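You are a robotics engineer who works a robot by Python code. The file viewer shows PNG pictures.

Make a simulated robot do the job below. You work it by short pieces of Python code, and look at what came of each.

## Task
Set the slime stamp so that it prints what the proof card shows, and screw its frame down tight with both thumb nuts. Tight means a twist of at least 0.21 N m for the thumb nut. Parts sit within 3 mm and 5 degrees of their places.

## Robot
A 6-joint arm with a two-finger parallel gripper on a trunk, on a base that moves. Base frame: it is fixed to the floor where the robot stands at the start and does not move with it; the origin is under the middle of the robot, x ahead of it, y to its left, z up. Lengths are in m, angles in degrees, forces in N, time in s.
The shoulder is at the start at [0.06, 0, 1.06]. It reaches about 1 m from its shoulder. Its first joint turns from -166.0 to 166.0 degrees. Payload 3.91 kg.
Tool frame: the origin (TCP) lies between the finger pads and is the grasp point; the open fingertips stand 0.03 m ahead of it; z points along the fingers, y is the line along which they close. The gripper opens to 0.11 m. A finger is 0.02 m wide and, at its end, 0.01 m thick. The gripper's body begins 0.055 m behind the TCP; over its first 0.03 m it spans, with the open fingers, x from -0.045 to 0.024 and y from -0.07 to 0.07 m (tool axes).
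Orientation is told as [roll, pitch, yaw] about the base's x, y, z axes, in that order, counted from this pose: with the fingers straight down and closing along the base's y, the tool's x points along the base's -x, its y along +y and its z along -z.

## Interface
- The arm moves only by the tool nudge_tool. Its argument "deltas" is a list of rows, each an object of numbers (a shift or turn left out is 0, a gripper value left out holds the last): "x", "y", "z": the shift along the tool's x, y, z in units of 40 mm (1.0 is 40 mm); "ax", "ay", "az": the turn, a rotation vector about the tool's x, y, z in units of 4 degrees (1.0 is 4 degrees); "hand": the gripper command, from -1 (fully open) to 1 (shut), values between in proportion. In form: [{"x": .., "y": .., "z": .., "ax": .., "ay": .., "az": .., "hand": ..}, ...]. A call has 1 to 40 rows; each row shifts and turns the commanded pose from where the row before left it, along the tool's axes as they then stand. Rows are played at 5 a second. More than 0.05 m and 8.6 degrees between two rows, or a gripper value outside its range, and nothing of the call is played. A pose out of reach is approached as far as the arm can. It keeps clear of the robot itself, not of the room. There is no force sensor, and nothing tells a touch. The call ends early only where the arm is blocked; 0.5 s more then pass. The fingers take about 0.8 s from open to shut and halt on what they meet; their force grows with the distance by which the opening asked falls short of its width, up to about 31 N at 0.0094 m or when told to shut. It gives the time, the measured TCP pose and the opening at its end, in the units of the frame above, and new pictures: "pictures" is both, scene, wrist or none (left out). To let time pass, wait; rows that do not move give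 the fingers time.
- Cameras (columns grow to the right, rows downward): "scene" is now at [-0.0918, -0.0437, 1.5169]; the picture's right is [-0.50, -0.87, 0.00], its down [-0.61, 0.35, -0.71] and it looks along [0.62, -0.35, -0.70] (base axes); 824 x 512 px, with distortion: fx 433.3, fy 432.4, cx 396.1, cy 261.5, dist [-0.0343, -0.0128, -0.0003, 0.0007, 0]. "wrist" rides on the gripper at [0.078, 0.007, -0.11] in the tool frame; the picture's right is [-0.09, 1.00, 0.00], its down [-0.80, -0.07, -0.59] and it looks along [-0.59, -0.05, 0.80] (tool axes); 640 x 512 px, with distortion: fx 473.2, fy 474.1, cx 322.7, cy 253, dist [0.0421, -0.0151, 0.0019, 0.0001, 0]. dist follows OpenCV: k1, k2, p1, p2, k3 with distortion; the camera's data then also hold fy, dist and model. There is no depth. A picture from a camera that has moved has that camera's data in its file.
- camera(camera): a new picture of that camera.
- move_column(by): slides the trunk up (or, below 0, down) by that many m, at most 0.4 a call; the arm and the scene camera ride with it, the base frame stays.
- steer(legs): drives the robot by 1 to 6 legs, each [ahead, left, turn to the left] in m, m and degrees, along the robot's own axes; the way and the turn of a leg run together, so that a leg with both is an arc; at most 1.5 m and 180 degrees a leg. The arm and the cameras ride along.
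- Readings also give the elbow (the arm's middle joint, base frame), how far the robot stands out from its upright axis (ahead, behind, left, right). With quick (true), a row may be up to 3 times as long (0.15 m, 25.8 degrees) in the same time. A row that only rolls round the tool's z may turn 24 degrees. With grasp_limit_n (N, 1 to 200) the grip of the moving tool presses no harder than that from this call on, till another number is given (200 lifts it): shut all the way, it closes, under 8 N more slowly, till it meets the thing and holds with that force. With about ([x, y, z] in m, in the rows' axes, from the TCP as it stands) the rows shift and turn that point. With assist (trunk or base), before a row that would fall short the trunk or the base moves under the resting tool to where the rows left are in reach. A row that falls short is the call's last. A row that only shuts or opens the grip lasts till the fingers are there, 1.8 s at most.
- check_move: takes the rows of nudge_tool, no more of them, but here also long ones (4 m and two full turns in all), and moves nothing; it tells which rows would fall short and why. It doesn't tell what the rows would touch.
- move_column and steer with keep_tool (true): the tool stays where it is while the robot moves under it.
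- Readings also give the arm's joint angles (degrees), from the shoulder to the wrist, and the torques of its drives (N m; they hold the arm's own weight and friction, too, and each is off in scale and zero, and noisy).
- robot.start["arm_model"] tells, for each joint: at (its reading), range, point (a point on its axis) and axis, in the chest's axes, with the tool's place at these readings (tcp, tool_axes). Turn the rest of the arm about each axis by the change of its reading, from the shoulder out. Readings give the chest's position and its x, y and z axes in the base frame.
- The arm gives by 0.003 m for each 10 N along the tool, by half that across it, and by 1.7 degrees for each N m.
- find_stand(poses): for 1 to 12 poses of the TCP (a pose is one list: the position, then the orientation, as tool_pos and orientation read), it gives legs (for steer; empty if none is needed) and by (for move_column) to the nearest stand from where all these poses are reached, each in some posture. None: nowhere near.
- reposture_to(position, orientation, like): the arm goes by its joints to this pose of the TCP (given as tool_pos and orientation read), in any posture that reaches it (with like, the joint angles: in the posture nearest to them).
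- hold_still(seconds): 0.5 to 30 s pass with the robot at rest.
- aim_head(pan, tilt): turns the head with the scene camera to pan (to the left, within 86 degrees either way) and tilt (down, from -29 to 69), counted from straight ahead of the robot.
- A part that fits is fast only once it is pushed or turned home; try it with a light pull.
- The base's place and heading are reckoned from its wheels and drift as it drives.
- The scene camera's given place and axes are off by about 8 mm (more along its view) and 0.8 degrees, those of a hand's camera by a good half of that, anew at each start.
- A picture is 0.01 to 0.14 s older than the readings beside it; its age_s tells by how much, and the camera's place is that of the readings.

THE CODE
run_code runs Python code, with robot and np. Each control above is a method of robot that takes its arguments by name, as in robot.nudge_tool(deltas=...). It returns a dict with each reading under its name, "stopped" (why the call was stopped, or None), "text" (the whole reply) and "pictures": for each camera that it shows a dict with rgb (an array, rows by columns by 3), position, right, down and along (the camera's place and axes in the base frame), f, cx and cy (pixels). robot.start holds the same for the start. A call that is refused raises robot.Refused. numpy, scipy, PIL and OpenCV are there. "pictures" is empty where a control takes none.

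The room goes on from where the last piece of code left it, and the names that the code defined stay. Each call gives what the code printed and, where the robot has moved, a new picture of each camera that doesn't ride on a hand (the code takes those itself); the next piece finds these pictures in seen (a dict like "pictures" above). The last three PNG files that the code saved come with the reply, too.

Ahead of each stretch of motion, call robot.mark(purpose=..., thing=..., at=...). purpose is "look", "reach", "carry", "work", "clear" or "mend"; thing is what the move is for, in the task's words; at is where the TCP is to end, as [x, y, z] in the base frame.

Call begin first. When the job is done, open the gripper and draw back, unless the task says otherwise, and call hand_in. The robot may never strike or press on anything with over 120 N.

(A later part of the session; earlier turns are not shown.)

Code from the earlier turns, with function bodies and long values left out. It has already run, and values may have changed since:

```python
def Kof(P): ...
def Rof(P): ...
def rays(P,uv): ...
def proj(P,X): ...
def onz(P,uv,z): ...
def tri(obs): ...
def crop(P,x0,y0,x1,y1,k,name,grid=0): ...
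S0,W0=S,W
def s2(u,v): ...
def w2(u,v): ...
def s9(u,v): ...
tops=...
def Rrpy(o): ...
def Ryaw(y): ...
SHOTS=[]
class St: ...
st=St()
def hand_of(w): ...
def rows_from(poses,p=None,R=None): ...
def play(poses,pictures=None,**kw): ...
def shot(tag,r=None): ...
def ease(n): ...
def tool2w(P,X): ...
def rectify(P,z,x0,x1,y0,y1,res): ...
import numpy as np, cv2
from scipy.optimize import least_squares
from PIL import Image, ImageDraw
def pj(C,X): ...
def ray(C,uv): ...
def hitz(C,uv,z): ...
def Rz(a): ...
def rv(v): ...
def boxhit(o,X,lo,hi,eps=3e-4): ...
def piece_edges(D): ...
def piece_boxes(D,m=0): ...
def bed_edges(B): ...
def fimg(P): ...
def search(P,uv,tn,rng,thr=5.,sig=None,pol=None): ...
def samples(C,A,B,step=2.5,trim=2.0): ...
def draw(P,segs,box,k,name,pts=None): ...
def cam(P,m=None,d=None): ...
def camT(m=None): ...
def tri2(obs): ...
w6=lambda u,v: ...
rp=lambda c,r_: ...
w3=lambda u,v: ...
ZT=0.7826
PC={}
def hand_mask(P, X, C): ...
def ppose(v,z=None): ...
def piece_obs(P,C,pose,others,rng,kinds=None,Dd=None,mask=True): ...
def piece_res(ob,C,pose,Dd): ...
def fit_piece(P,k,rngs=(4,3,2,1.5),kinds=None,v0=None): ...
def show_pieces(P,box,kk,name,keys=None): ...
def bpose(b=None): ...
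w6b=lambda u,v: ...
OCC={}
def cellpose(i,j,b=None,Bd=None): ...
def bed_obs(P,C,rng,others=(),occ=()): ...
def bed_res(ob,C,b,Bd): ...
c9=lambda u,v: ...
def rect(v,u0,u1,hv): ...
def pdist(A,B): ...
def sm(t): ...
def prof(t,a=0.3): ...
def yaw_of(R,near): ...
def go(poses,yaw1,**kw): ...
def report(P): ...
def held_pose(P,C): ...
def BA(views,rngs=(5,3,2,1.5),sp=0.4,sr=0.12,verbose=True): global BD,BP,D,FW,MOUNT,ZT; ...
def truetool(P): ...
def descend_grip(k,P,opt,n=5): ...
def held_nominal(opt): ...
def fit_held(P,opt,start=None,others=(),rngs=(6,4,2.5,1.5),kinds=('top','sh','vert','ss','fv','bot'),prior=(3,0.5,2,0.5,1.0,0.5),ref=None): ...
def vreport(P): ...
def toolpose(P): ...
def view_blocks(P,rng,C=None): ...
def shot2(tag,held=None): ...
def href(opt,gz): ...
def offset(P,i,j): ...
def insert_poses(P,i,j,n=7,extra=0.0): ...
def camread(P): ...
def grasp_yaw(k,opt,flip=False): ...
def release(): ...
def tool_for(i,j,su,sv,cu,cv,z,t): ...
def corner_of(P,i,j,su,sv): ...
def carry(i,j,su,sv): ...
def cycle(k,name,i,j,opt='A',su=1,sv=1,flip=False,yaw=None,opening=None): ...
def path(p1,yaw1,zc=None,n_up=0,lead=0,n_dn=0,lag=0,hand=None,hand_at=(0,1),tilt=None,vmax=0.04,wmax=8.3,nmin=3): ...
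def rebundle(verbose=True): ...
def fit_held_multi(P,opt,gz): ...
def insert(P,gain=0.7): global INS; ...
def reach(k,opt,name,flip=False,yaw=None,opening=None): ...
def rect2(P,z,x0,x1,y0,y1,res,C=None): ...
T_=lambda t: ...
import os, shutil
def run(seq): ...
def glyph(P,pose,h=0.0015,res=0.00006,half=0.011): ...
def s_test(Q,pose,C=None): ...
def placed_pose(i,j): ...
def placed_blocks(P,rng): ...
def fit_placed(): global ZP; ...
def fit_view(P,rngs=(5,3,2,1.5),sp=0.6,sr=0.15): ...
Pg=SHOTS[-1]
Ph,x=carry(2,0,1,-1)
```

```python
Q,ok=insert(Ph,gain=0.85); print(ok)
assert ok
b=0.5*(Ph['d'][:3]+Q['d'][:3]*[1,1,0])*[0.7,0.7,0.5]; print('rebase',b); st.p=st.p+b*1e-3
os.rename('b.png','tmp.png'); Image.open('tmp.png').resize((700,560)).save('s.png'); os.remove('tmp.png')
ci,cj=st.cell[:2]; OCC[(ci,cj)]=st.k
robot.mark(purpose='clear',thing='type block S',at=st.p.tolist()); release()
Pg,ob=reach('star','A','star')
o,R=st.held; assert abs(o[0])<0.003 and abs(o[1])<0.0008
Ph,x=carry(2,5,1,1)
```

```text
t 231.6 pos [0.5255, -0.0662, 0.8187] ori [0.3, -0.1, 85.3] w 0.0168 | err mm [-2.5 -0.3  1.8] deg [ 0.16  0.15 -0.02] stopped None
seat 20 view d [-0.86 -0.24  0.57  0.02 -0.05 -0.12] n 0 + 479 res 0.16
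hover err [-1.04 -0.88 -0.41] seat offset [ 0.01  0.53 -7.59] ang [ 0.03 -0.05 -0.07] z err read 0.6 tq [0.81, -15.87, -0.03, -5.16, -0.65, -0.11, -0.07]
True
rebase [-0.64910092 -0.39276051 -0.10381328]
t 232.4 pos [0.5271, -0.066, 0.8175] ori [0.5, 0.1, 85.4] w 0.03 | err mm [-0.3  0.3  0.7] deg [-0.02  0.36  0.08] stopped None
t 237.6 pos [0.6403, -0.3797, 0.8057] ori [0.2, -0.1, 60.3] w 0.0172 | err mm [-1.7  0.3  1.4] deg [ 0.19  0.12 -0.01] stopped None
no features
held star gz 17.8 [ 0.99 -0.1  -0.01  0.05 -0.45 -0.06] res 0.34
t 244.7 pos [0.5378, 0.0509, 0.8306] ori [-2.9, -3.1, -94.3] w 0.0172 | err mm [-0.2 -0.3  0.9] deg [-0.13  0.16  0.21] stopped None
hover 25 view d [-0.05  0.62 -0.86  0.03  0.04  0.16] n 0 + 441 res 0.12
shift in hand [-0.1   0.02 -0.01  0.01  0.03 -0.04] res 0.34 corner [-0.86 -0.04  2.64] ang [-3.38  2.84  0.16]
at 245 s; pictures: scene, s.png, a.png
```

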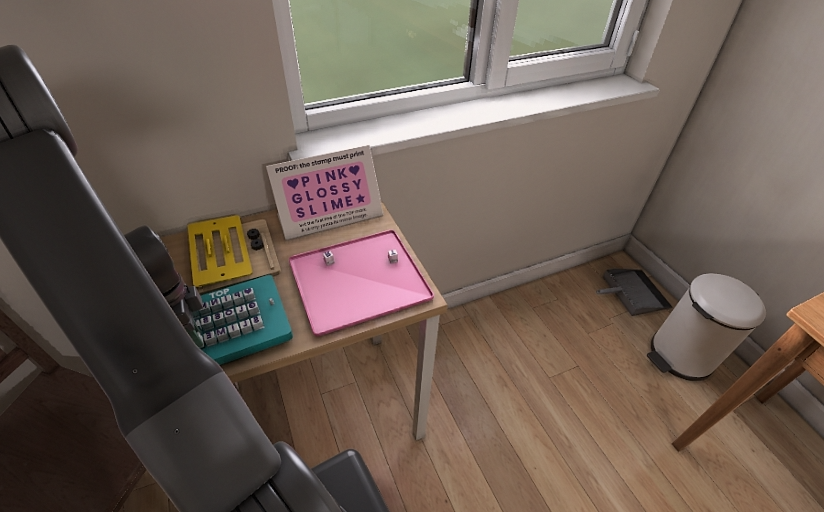

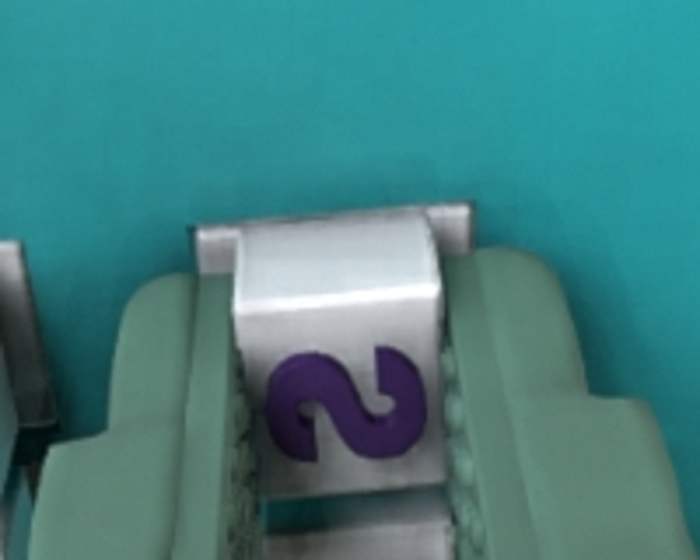

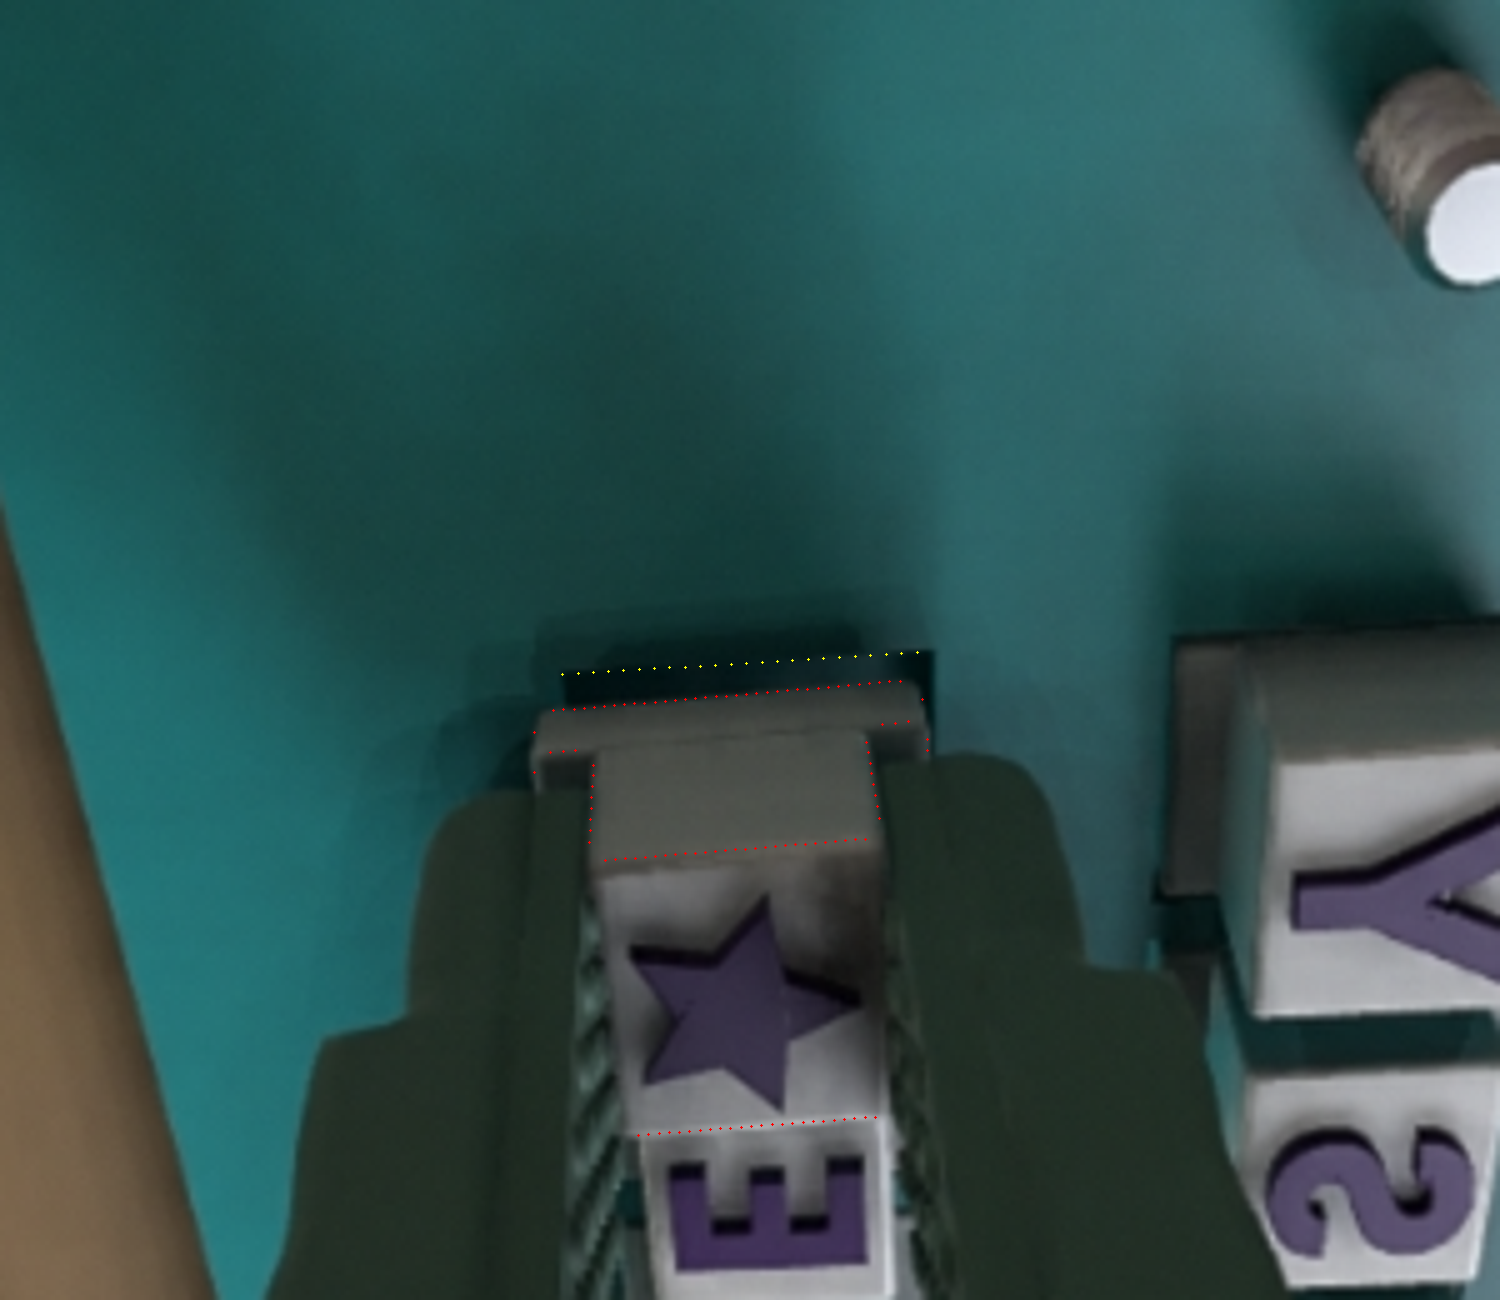

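```python
Q,ok=insert(Ph,gain=0.7); print(ok)
os.remove('b.png')
S1_=robot.camera(camera='scene')['pictures']['scene']
crop(S1_,175,205,305,375,9,'s.png')
sheet=Image.new('RGB',(1920,1020))
for n,t in enumerate(('hover cell P','hover 00','hover 04','hover 05','hover 02','hover 15','seat 03','grip M','grip L1')):
    sheet.paste(Image.fromarray(T_(t)['rgb'][:340]),(n%3*640,n//3*340))
sheet.save('a.png')
```

```text
t 246.9 pos [0.5354, 0.0484, 0.8183] ori [-0.1, 0.5, -94.6] w 0.0172 | err mm [-1.2 -0.7  1.3] deg [0.06 0.14 0.06] stopped None
seat 25 view d [-0.19  0.82  0.35 -0.29 -0.02 -0.05] n 0 + 431 res 0.23
hover err [-0.08  0.64 -0.86] seat offset [-0.13  0.16 -7.72] ang [-0.29 -0.04 -0.13] z err read 0.8 tq [0.75, -16.16, -0.2, -4.36, -0.83, -0.13, 0.06]
True
at 247 s; pictures: scene, s.png, a.png
```

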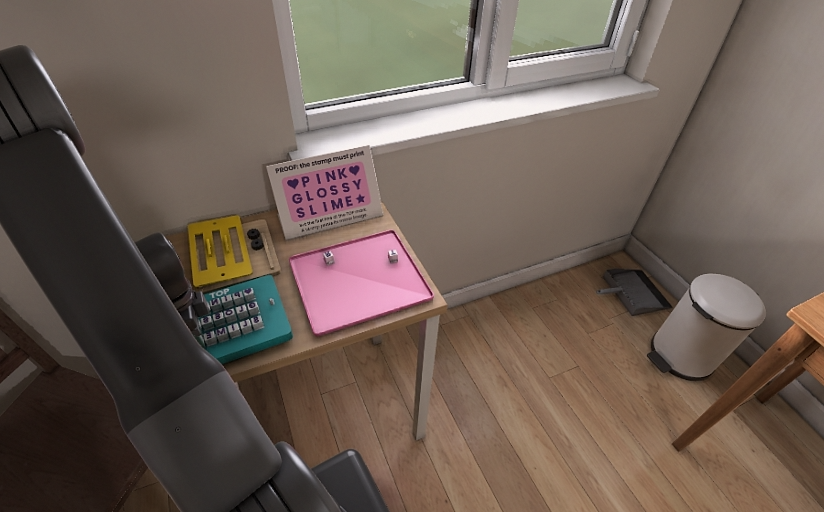

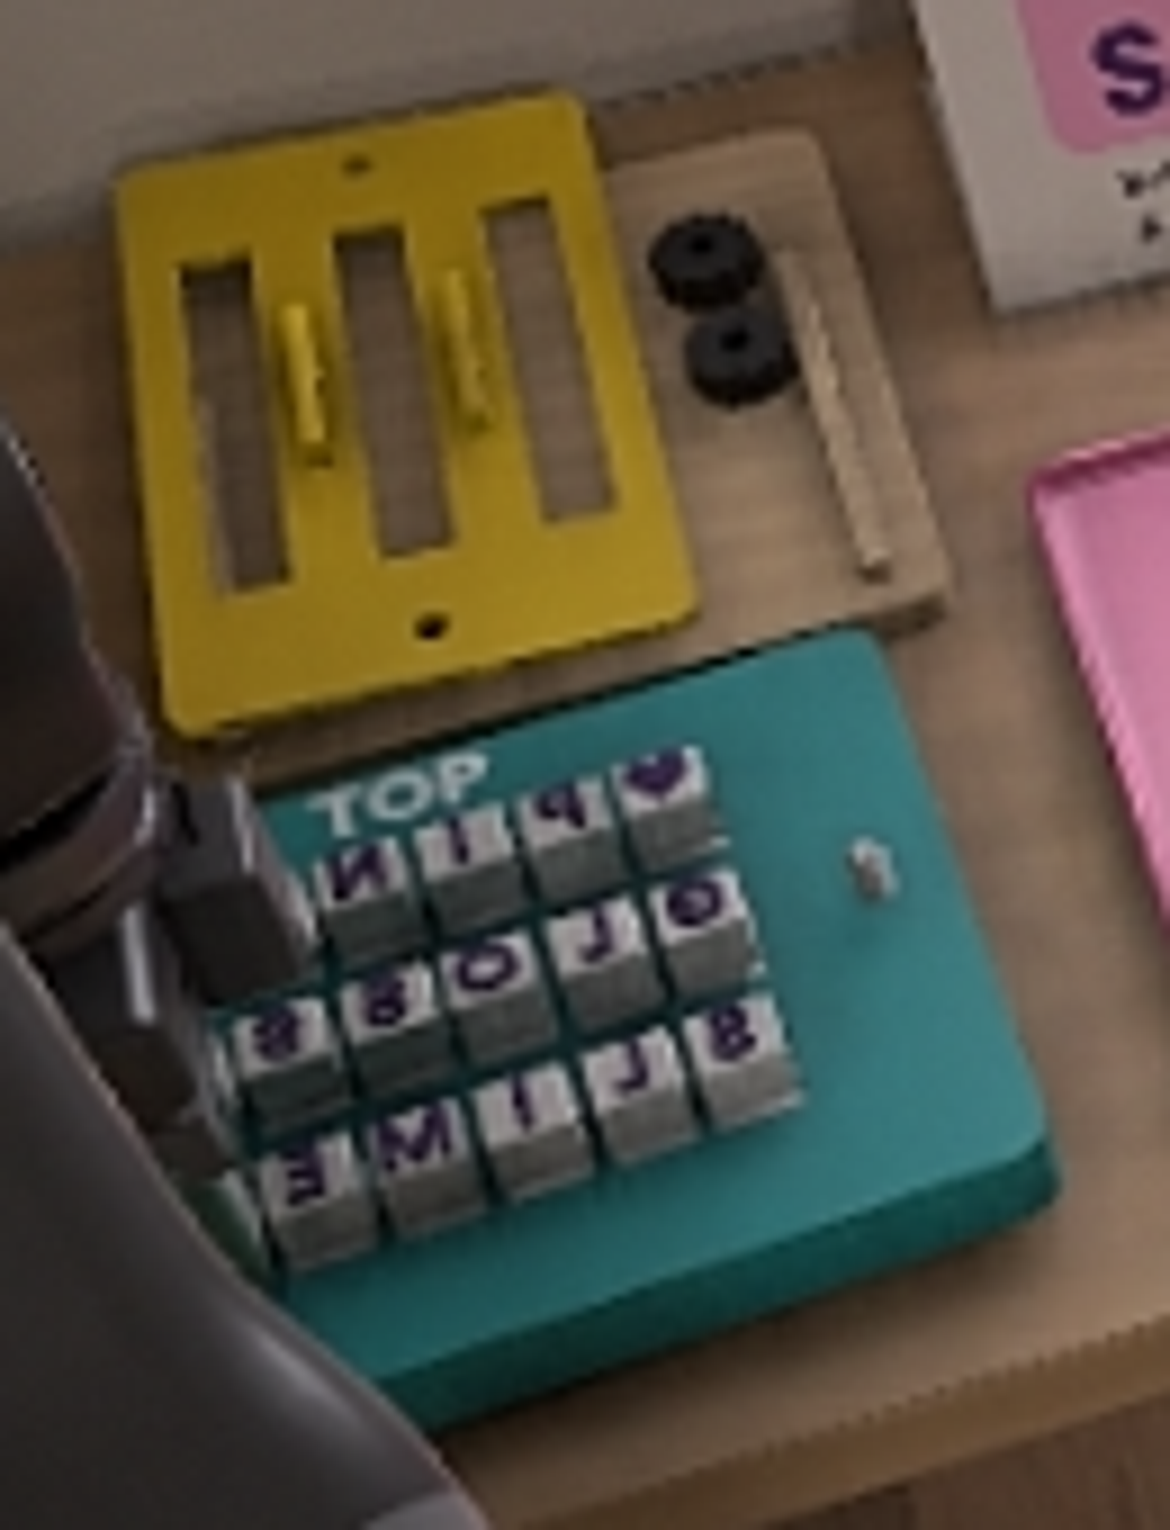

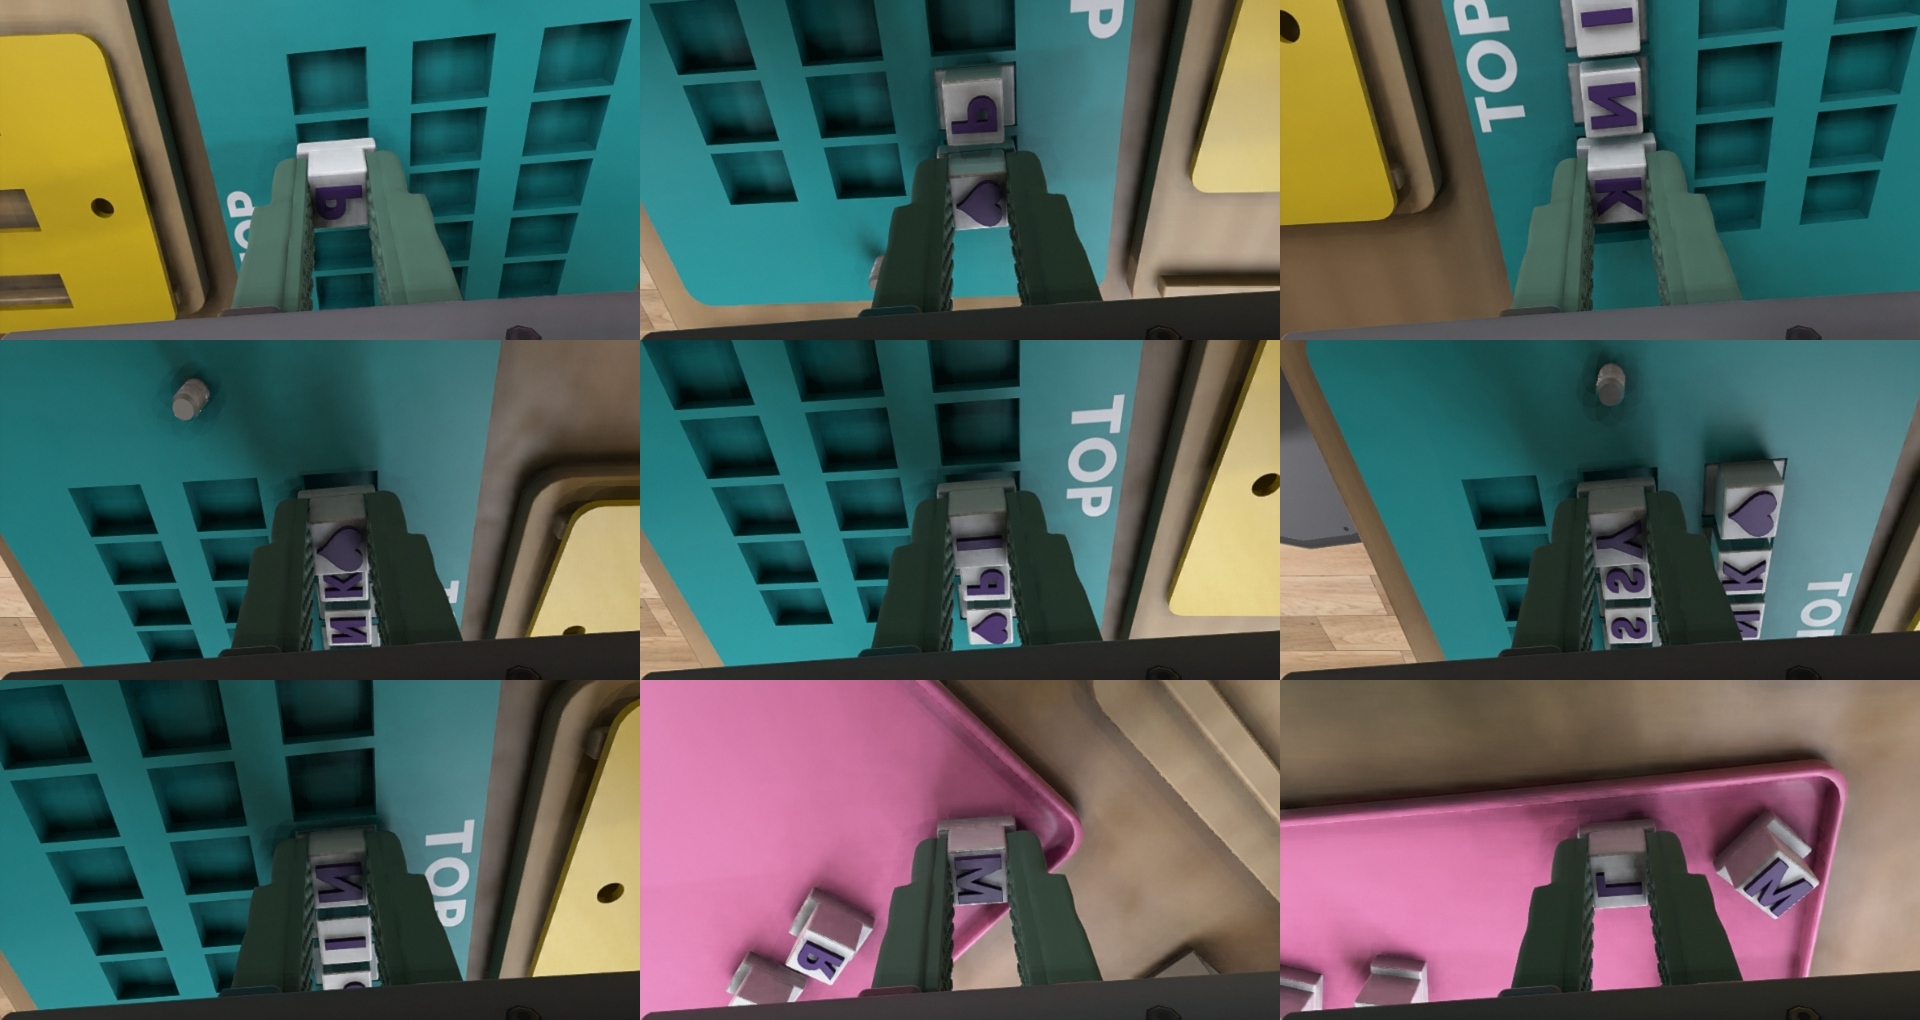

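```python
def circ_obs(Q,C,c,r,rng,n=48,R=np.eye(3),arc=None,pol=None):
    a=np.linspace(0,2*np.pi,n,endpoint=False); e=np.c_[np.cos(a),np.sin(a),0*a]@R.T
    X=c+r*e; uv=pj(C,X); tn=pj(C,X+np.c_[-np.sin(a),np.cos(a),0*a]@R.T*1e-4)-uv; tn/=np.linalg.norm(tn,axis=1)[:,None]
    pl=None
    if pol: pl=pol*np.sign(((pj(C,X+e*1e-4)-uv)*np.c_[-tn[:,1],tn[:,0]]).sum(1))
    m,nn,ok,g=search(Q,uv,tn,rng,pol=pl); ok&=(uv[:,0]>3)&(uv[:,0]<636)&(uv[:,1]>3)
    if arc is not None: ok&=arc(e,X)
    return dict(e=e[ok],m=m[ok],n=nn[ok])
def circ_res(ob,C,c,r): return ((pj(C,c+r*ob['e'])-ob['m'])*ob['n']).sum(1)
def fit_circle(views,c,r,rngs=(4,2.5,1.5),pol=None,fixz=False):
    for rng in rngs:
        obs=[(cam(Q),circ_obs(Q,cam(Q),c,r,rng,pol=pol,arc=lambda e,X:~hand_mask(Q,X,cam(Q)))) for Q in views]
        s=least_squares(lambda x:np.r_[np.concatenate([circ_res(ob,C,c+x[:3]*1e-3,r+x[3]*1e-3) for C,ob in obs]),x[2]*(100 if fixz else 1e-3)],np.zeros(4),loss='cauchy',f_scale=max(.4,rng/4))
        c=c+s.x[:3]*1e-3; r=r+s.x[3]*1e-3
    return c,r,np.median(abs(s.fun)).round(2),len(s.fun)
hc,e=tri2([(cam(T_('hover cell P')),(102,207)),(cam(T_('hover 02')),(626,145)),(cam(T_('seat 03')),(610,212))]); print(hc,e)
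hc,hr,e,n=fit_circle([T_(t) for t in('hover cell P','low hover P3','hover 02','seat 03','hover 03')],hc,0.0045,pol=1); print('near hole',hc.round(4),hr,e,n)
sc,e=tri2([(cam(T_('hover 05')),(184,68)),(cam(T_('hover 15')),(329,54)),(cam(T_('hover 25')),(190+1482/5,224/5))]); print(sc,e)
sc,sr_,e,n=fit_circle([T_(t) for t in('hover 05','hover 15','hover 25','seat 25','seat 15','seat 05')],sc,0.003,rngs=(3,2,1.5),pol=-1); print('stud +y top',sc.round(4),sr_,e,n)
o,R=bpose(); print('in bed frame',(R.T@(sc-o)*1e3).round(2))
sheet=Image.new('RGB',(1800,1200))
for n,(t,cc) in enumerate((('hover 05',sc),('hover 25',sc),('hover 15',sc),('start',sc),('hover cell P',hc),('seat 03',hc))):
    Q=T_(t); u,v=pj(cam(Q),cc); u=min(max(u,31),609); v=max(v,31); a=np.linspace(0,6.28,24)
    sheet.paste(draw(Q,[(pj(cam(Q),cc+np.c_[np.cos(a),np.sin(a),0*a]*(sr_ if cc is sc else hr)),(255,0,0))],(u-30,v-30,u+30,v+30),10,None),(n%3*600,n//3*600))
sheet.save('a.png')
```

```text
[ 0.71318003 -0.039117    0.77832914] [array([ 0. , -0.1]), array([-0.4, -0.7]), array([0.4, 0.6])]
near hole [ 0.713  -0.039   0.7788] 0.004547034797167285 0.31 227
[0.58169406 0.08721205 0.79937302] [array([-0.4,  0.8]), array([ 1.1, -0.2]), array([-0.6, -0.7])]
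stud +y top [0.5817 0.0874 0.8002] 0.002983057802677757 0.27 233
in bed frame [1.0000e-02 1.0027e+02 1.6270e+01]
at 247 s; pictures: a.png
```

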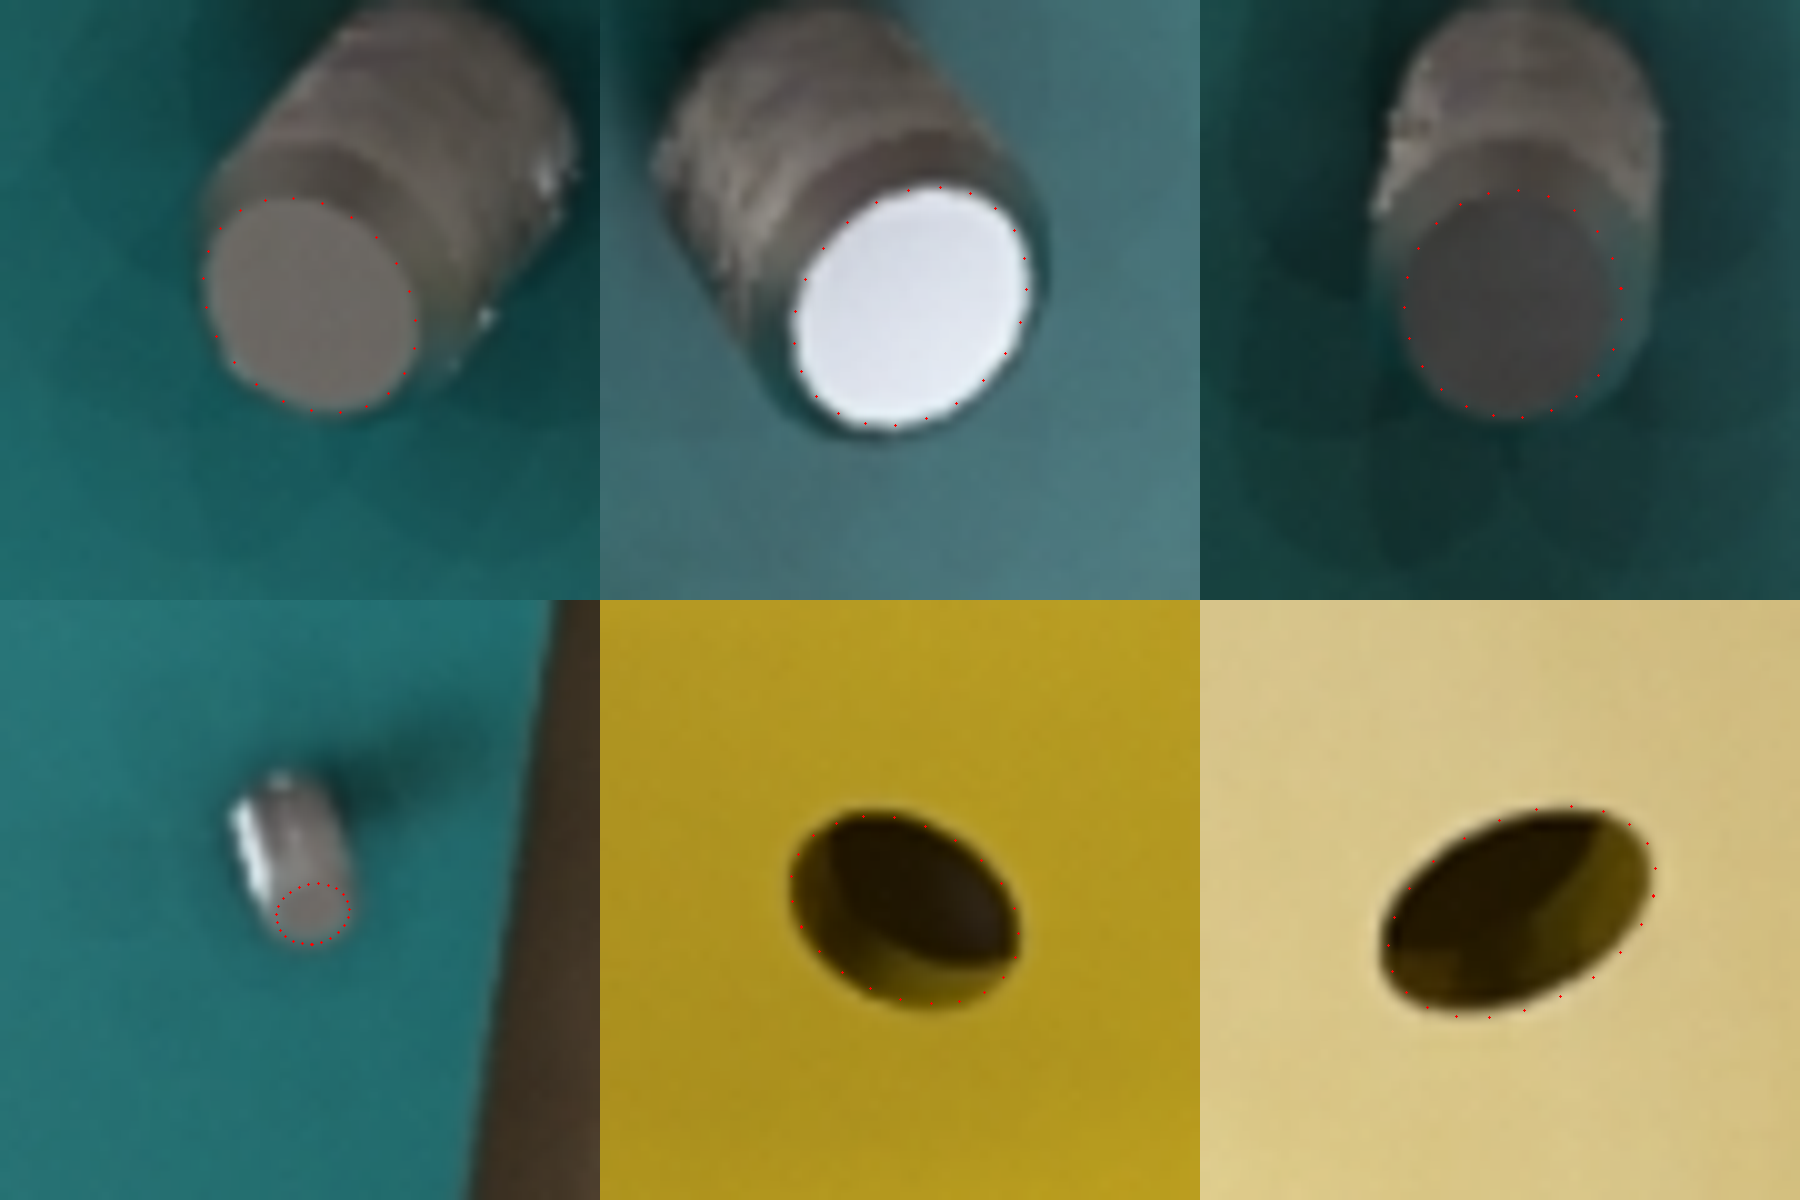

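```python
# head camera against known points (start picture)
def pjS(C,X,P=S0):
    Y=(np.asarray(X,float)-C[0])@C[1]; uv,_=cv2.projectPoints(Y.reshape(-1,3),np.zeros(3),np.zeros(3),Kof(P),np.array(P['dist'])); return uv.reshape(-1,2)
names='M L1 R S1 star H2 T I1 K P I2 E Y H1 N S2 O S3 G L2'.split()
Xs=[np.r_[PC[k][:2],ZT+0.001] for k in names]; Us=[s9(*t) for t in tops]
o,R=bpose()
for (u,v),uv in (((-0.042-0.01337,-0.06-0.01037),(520,986)),((-0.042+0.01337,-0.06-0.01037),(508,942)),((0.042+0.01337,-0.06-0.01037),(468,806))):
    Xs.append(o+R@[u,v,0]); Us.append(s2(*uv))
sn=lambda u,v:(175+(u+.5)/9-.5,205+(v+.5)/9-.5)
Xs+= [hc,o+R@[0,-0.1,0.0162]]; Us+=[sn(430,626),sn(866,852)]
Xs=np.array(Xs);Us=np.array(Us)
mk=lambda x:(S0['position']+x[:3]*1e-3,rv(x[3:])@Rof(S0))
r=least_squares(lambda x:np.r_[(pjS(mk(x),Xs)-Us).ravel()/0.4,x[:3]/8,x[3:]/0.8],np.zeros(6),loss='soft_l1'); CS=mk(r.x); print(r.x.round(2),np.abs(pjS(CS,Xs)-Us).round(1).tolist())
def hitS(uv,z):
    P=dict(S0); P.update(position=CS[0],right=CS[1][:,0],down=CS[1][:,1],along=CS[1][:,2]); return onz(P,uv,z)
for z in(0.7788,):
    print('holes',hitS([sn(430,626),sn(357,163)],z).round(4))
    print('slots',hitS([sn(*p) for p in((180,265),(252,258),(290,582),(222,594),(333,235),(402,228),(455,545),(385,558),(480,208),(548,198),(618,510),(548,525))],z).round(4)[:,:2].tolist())
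    print('corners',hitS([sn(*p) for p in((105,172),(577,83),(703,615),(168,745))],z).round(4)[:,:2].tolist())
    print('ribs at +12',hitS([sn(*p) for p in((295,303),(315,440),(453,270),(478,405))],z+0.012).round(4)[:,:2].tolist())
print('nuts',hitS([sn(704,246),sn(737,343)],0.78).round(4))
ims=[rect2(T_(t),0.7788,0.68,0.78,-0.12,0.05,0.00025) for t in('hover cell P','low hover P3','hover 00','hover 02','hover 03','hover 04')]
Image.fromarray(np.vstack([np.hstack(ims[:2]),np.hstack(ims[2:4]),np.hstack(ims[4:])])).save('a.png')
```

```text
[ 4.52 -6.66 -3.82 -0.01  0.2   0.12] [[0.1, 0.0], [0.3, 0.2], [0.1, 0.1], [0.2, 0.2], [0.2, 0.5], [0.1, 0.2], [0.0, 0.1], [0.2, 0.3], [0.5, 0.0], [0.0, 0.0], [0.2, 0.2], [0.1, 0.2], [0.5, 0.1], [0.1, 0.2], [0.4, 0.1], [0.3, 0.1], [0.1, 0.2], [0.1, 0.0], [0.0, 0.2], [0.0, 0.0], [0.6, 0.3], [0.1, 0.2], [0.3, 0.1], [0.0, 0.4], [0.5, 0.3]]
holes [[ 0.7144 -0.0393  0.7788]
 [ 0.9148 -0.0663  0.7788]]
slots [[0.894, -0.0109], [0.8867, -0.0298], [0.7488, -0.0107], [0.7532, 0.0061], [0.8853, -0.0527], [0.8785, -0.071], [0.741, -0.0525], [0.7453, -0.0349], [0.8761, -0.0931], [0.8707, -0.1116], [0.7326, -0.0942], [0.7362, -0.0762]]
corners [[0.948, 0.0002], [0.9198, -0.1333], [0.6832, -0.1029], [0.7055, 0.0295]]
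ribs at +12 [[0.8452, -0.0367], [0.7861, -0.0291], [0.8372, -0.0789], [0.7781, -0.0712]]
nuts [[ 0.8256 -0.1452  0.78  ]
 [ 0.7804 -0.1414  0.78  ]]
at 247 s; pictures: a.png
```

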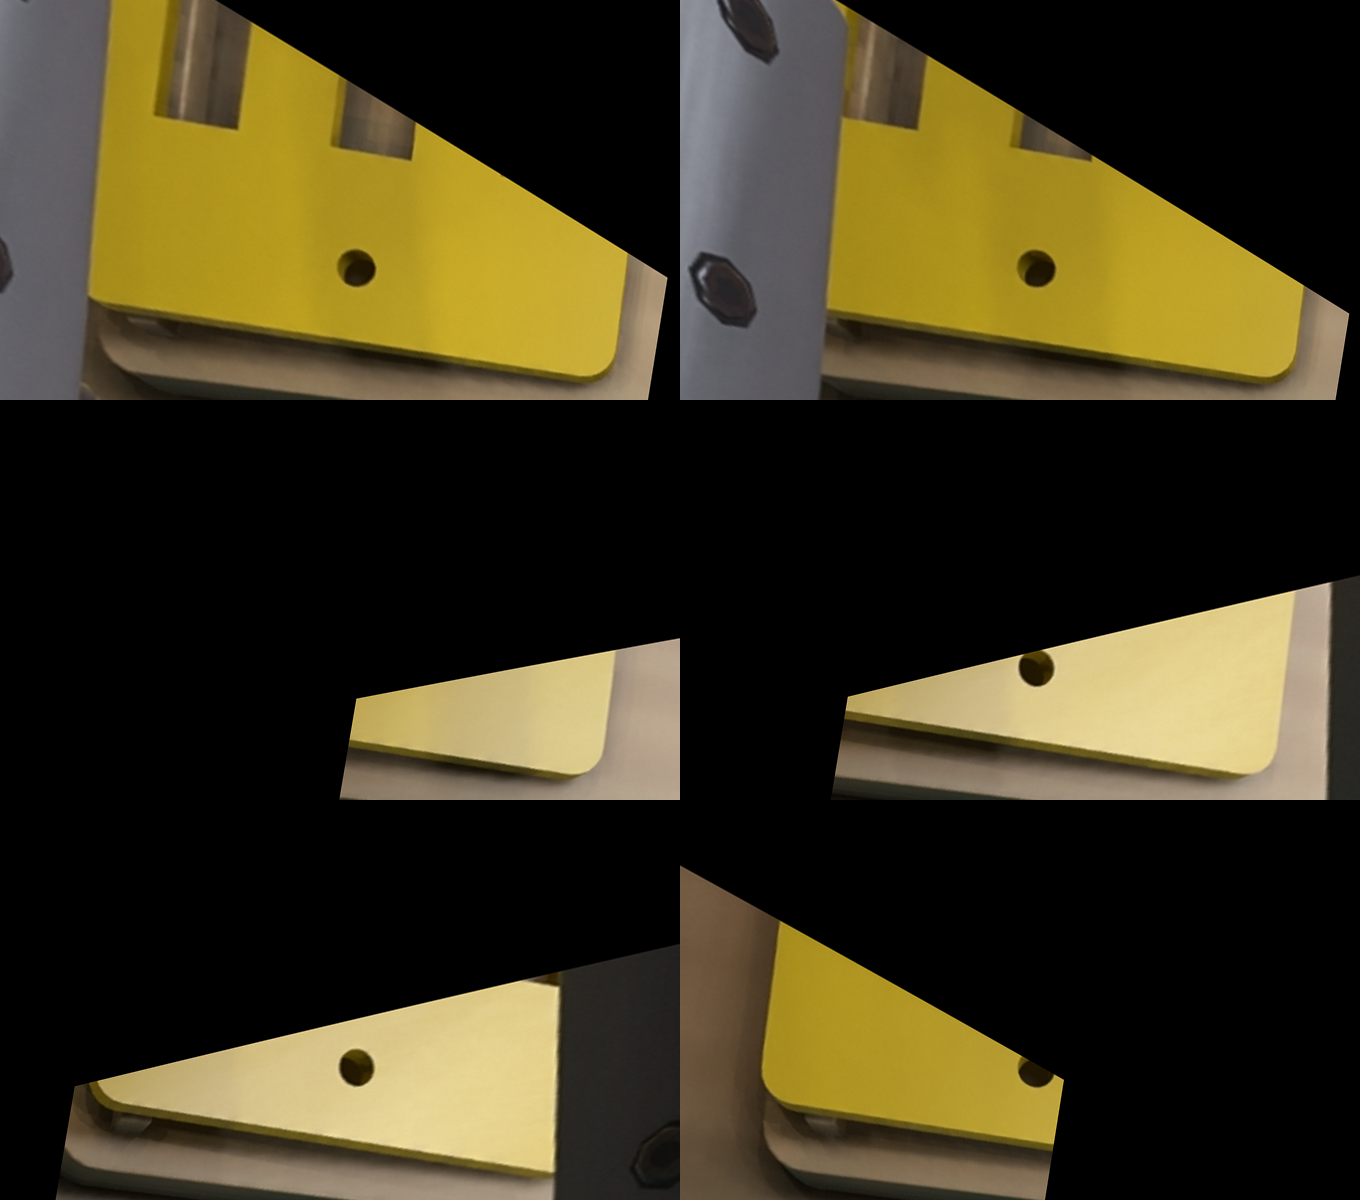

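```python
OCC[(2,5)]='star'
robot.mark(purpose='clear',thing='type block star',at=st.p.tolist()); release()
tgt=np.array([0.8165,-0.032,0.872]); yaw=-97.7
poses=path(tgt,yaw,zc=0.872,n_up=6,lead=3,n_dn=0,lag=0,hand=hand_of(0.085),hand_at=(0.35,1))
print(robot.check_move(deltas=rows_from(poses))['text'])
robot.mark(purpose='reach',thing='frame',at=tgt.tolist())
r=go(poses,yaw); print(r['joint angles'],r['chest position'])
F1=shot2('frame hover'); print(camread(F1))
Image.fromarray(F1['rgb'][:340]).resize((1920,1020),Image.BICUBIC).save('a.png')
crop(robot.camera(camera='scene')['pictures']['scene'],160,260,305,375,10,'s.png')
```

```text
t 247.6 pos [0.5358, 0.047, 0.8172] ori [-0.2, 0.4, -94.6] w 0.0299 | err mm [-0.8 -2.1  0.2] deg [-0.03  0.25  0.06] stopped None
every row is in reach
t 250.7 pos [0.8156, -0.0338, 0.8707] ori [-0.2, -0.1, -97.5] w 0.0846 | err mm [-0.9 -1.8 -1.3] deg [-0.07  0.21  0.2 ] stopped None
[-2.5, 77.8, 0.0, 24.0, -0.2, 78.4, 100.1] [0.0027, 0.0005, 1.0592]
[-1.57 -1.89 -0.63]
at 251 s; pictures: scene, a.png, s.png
```

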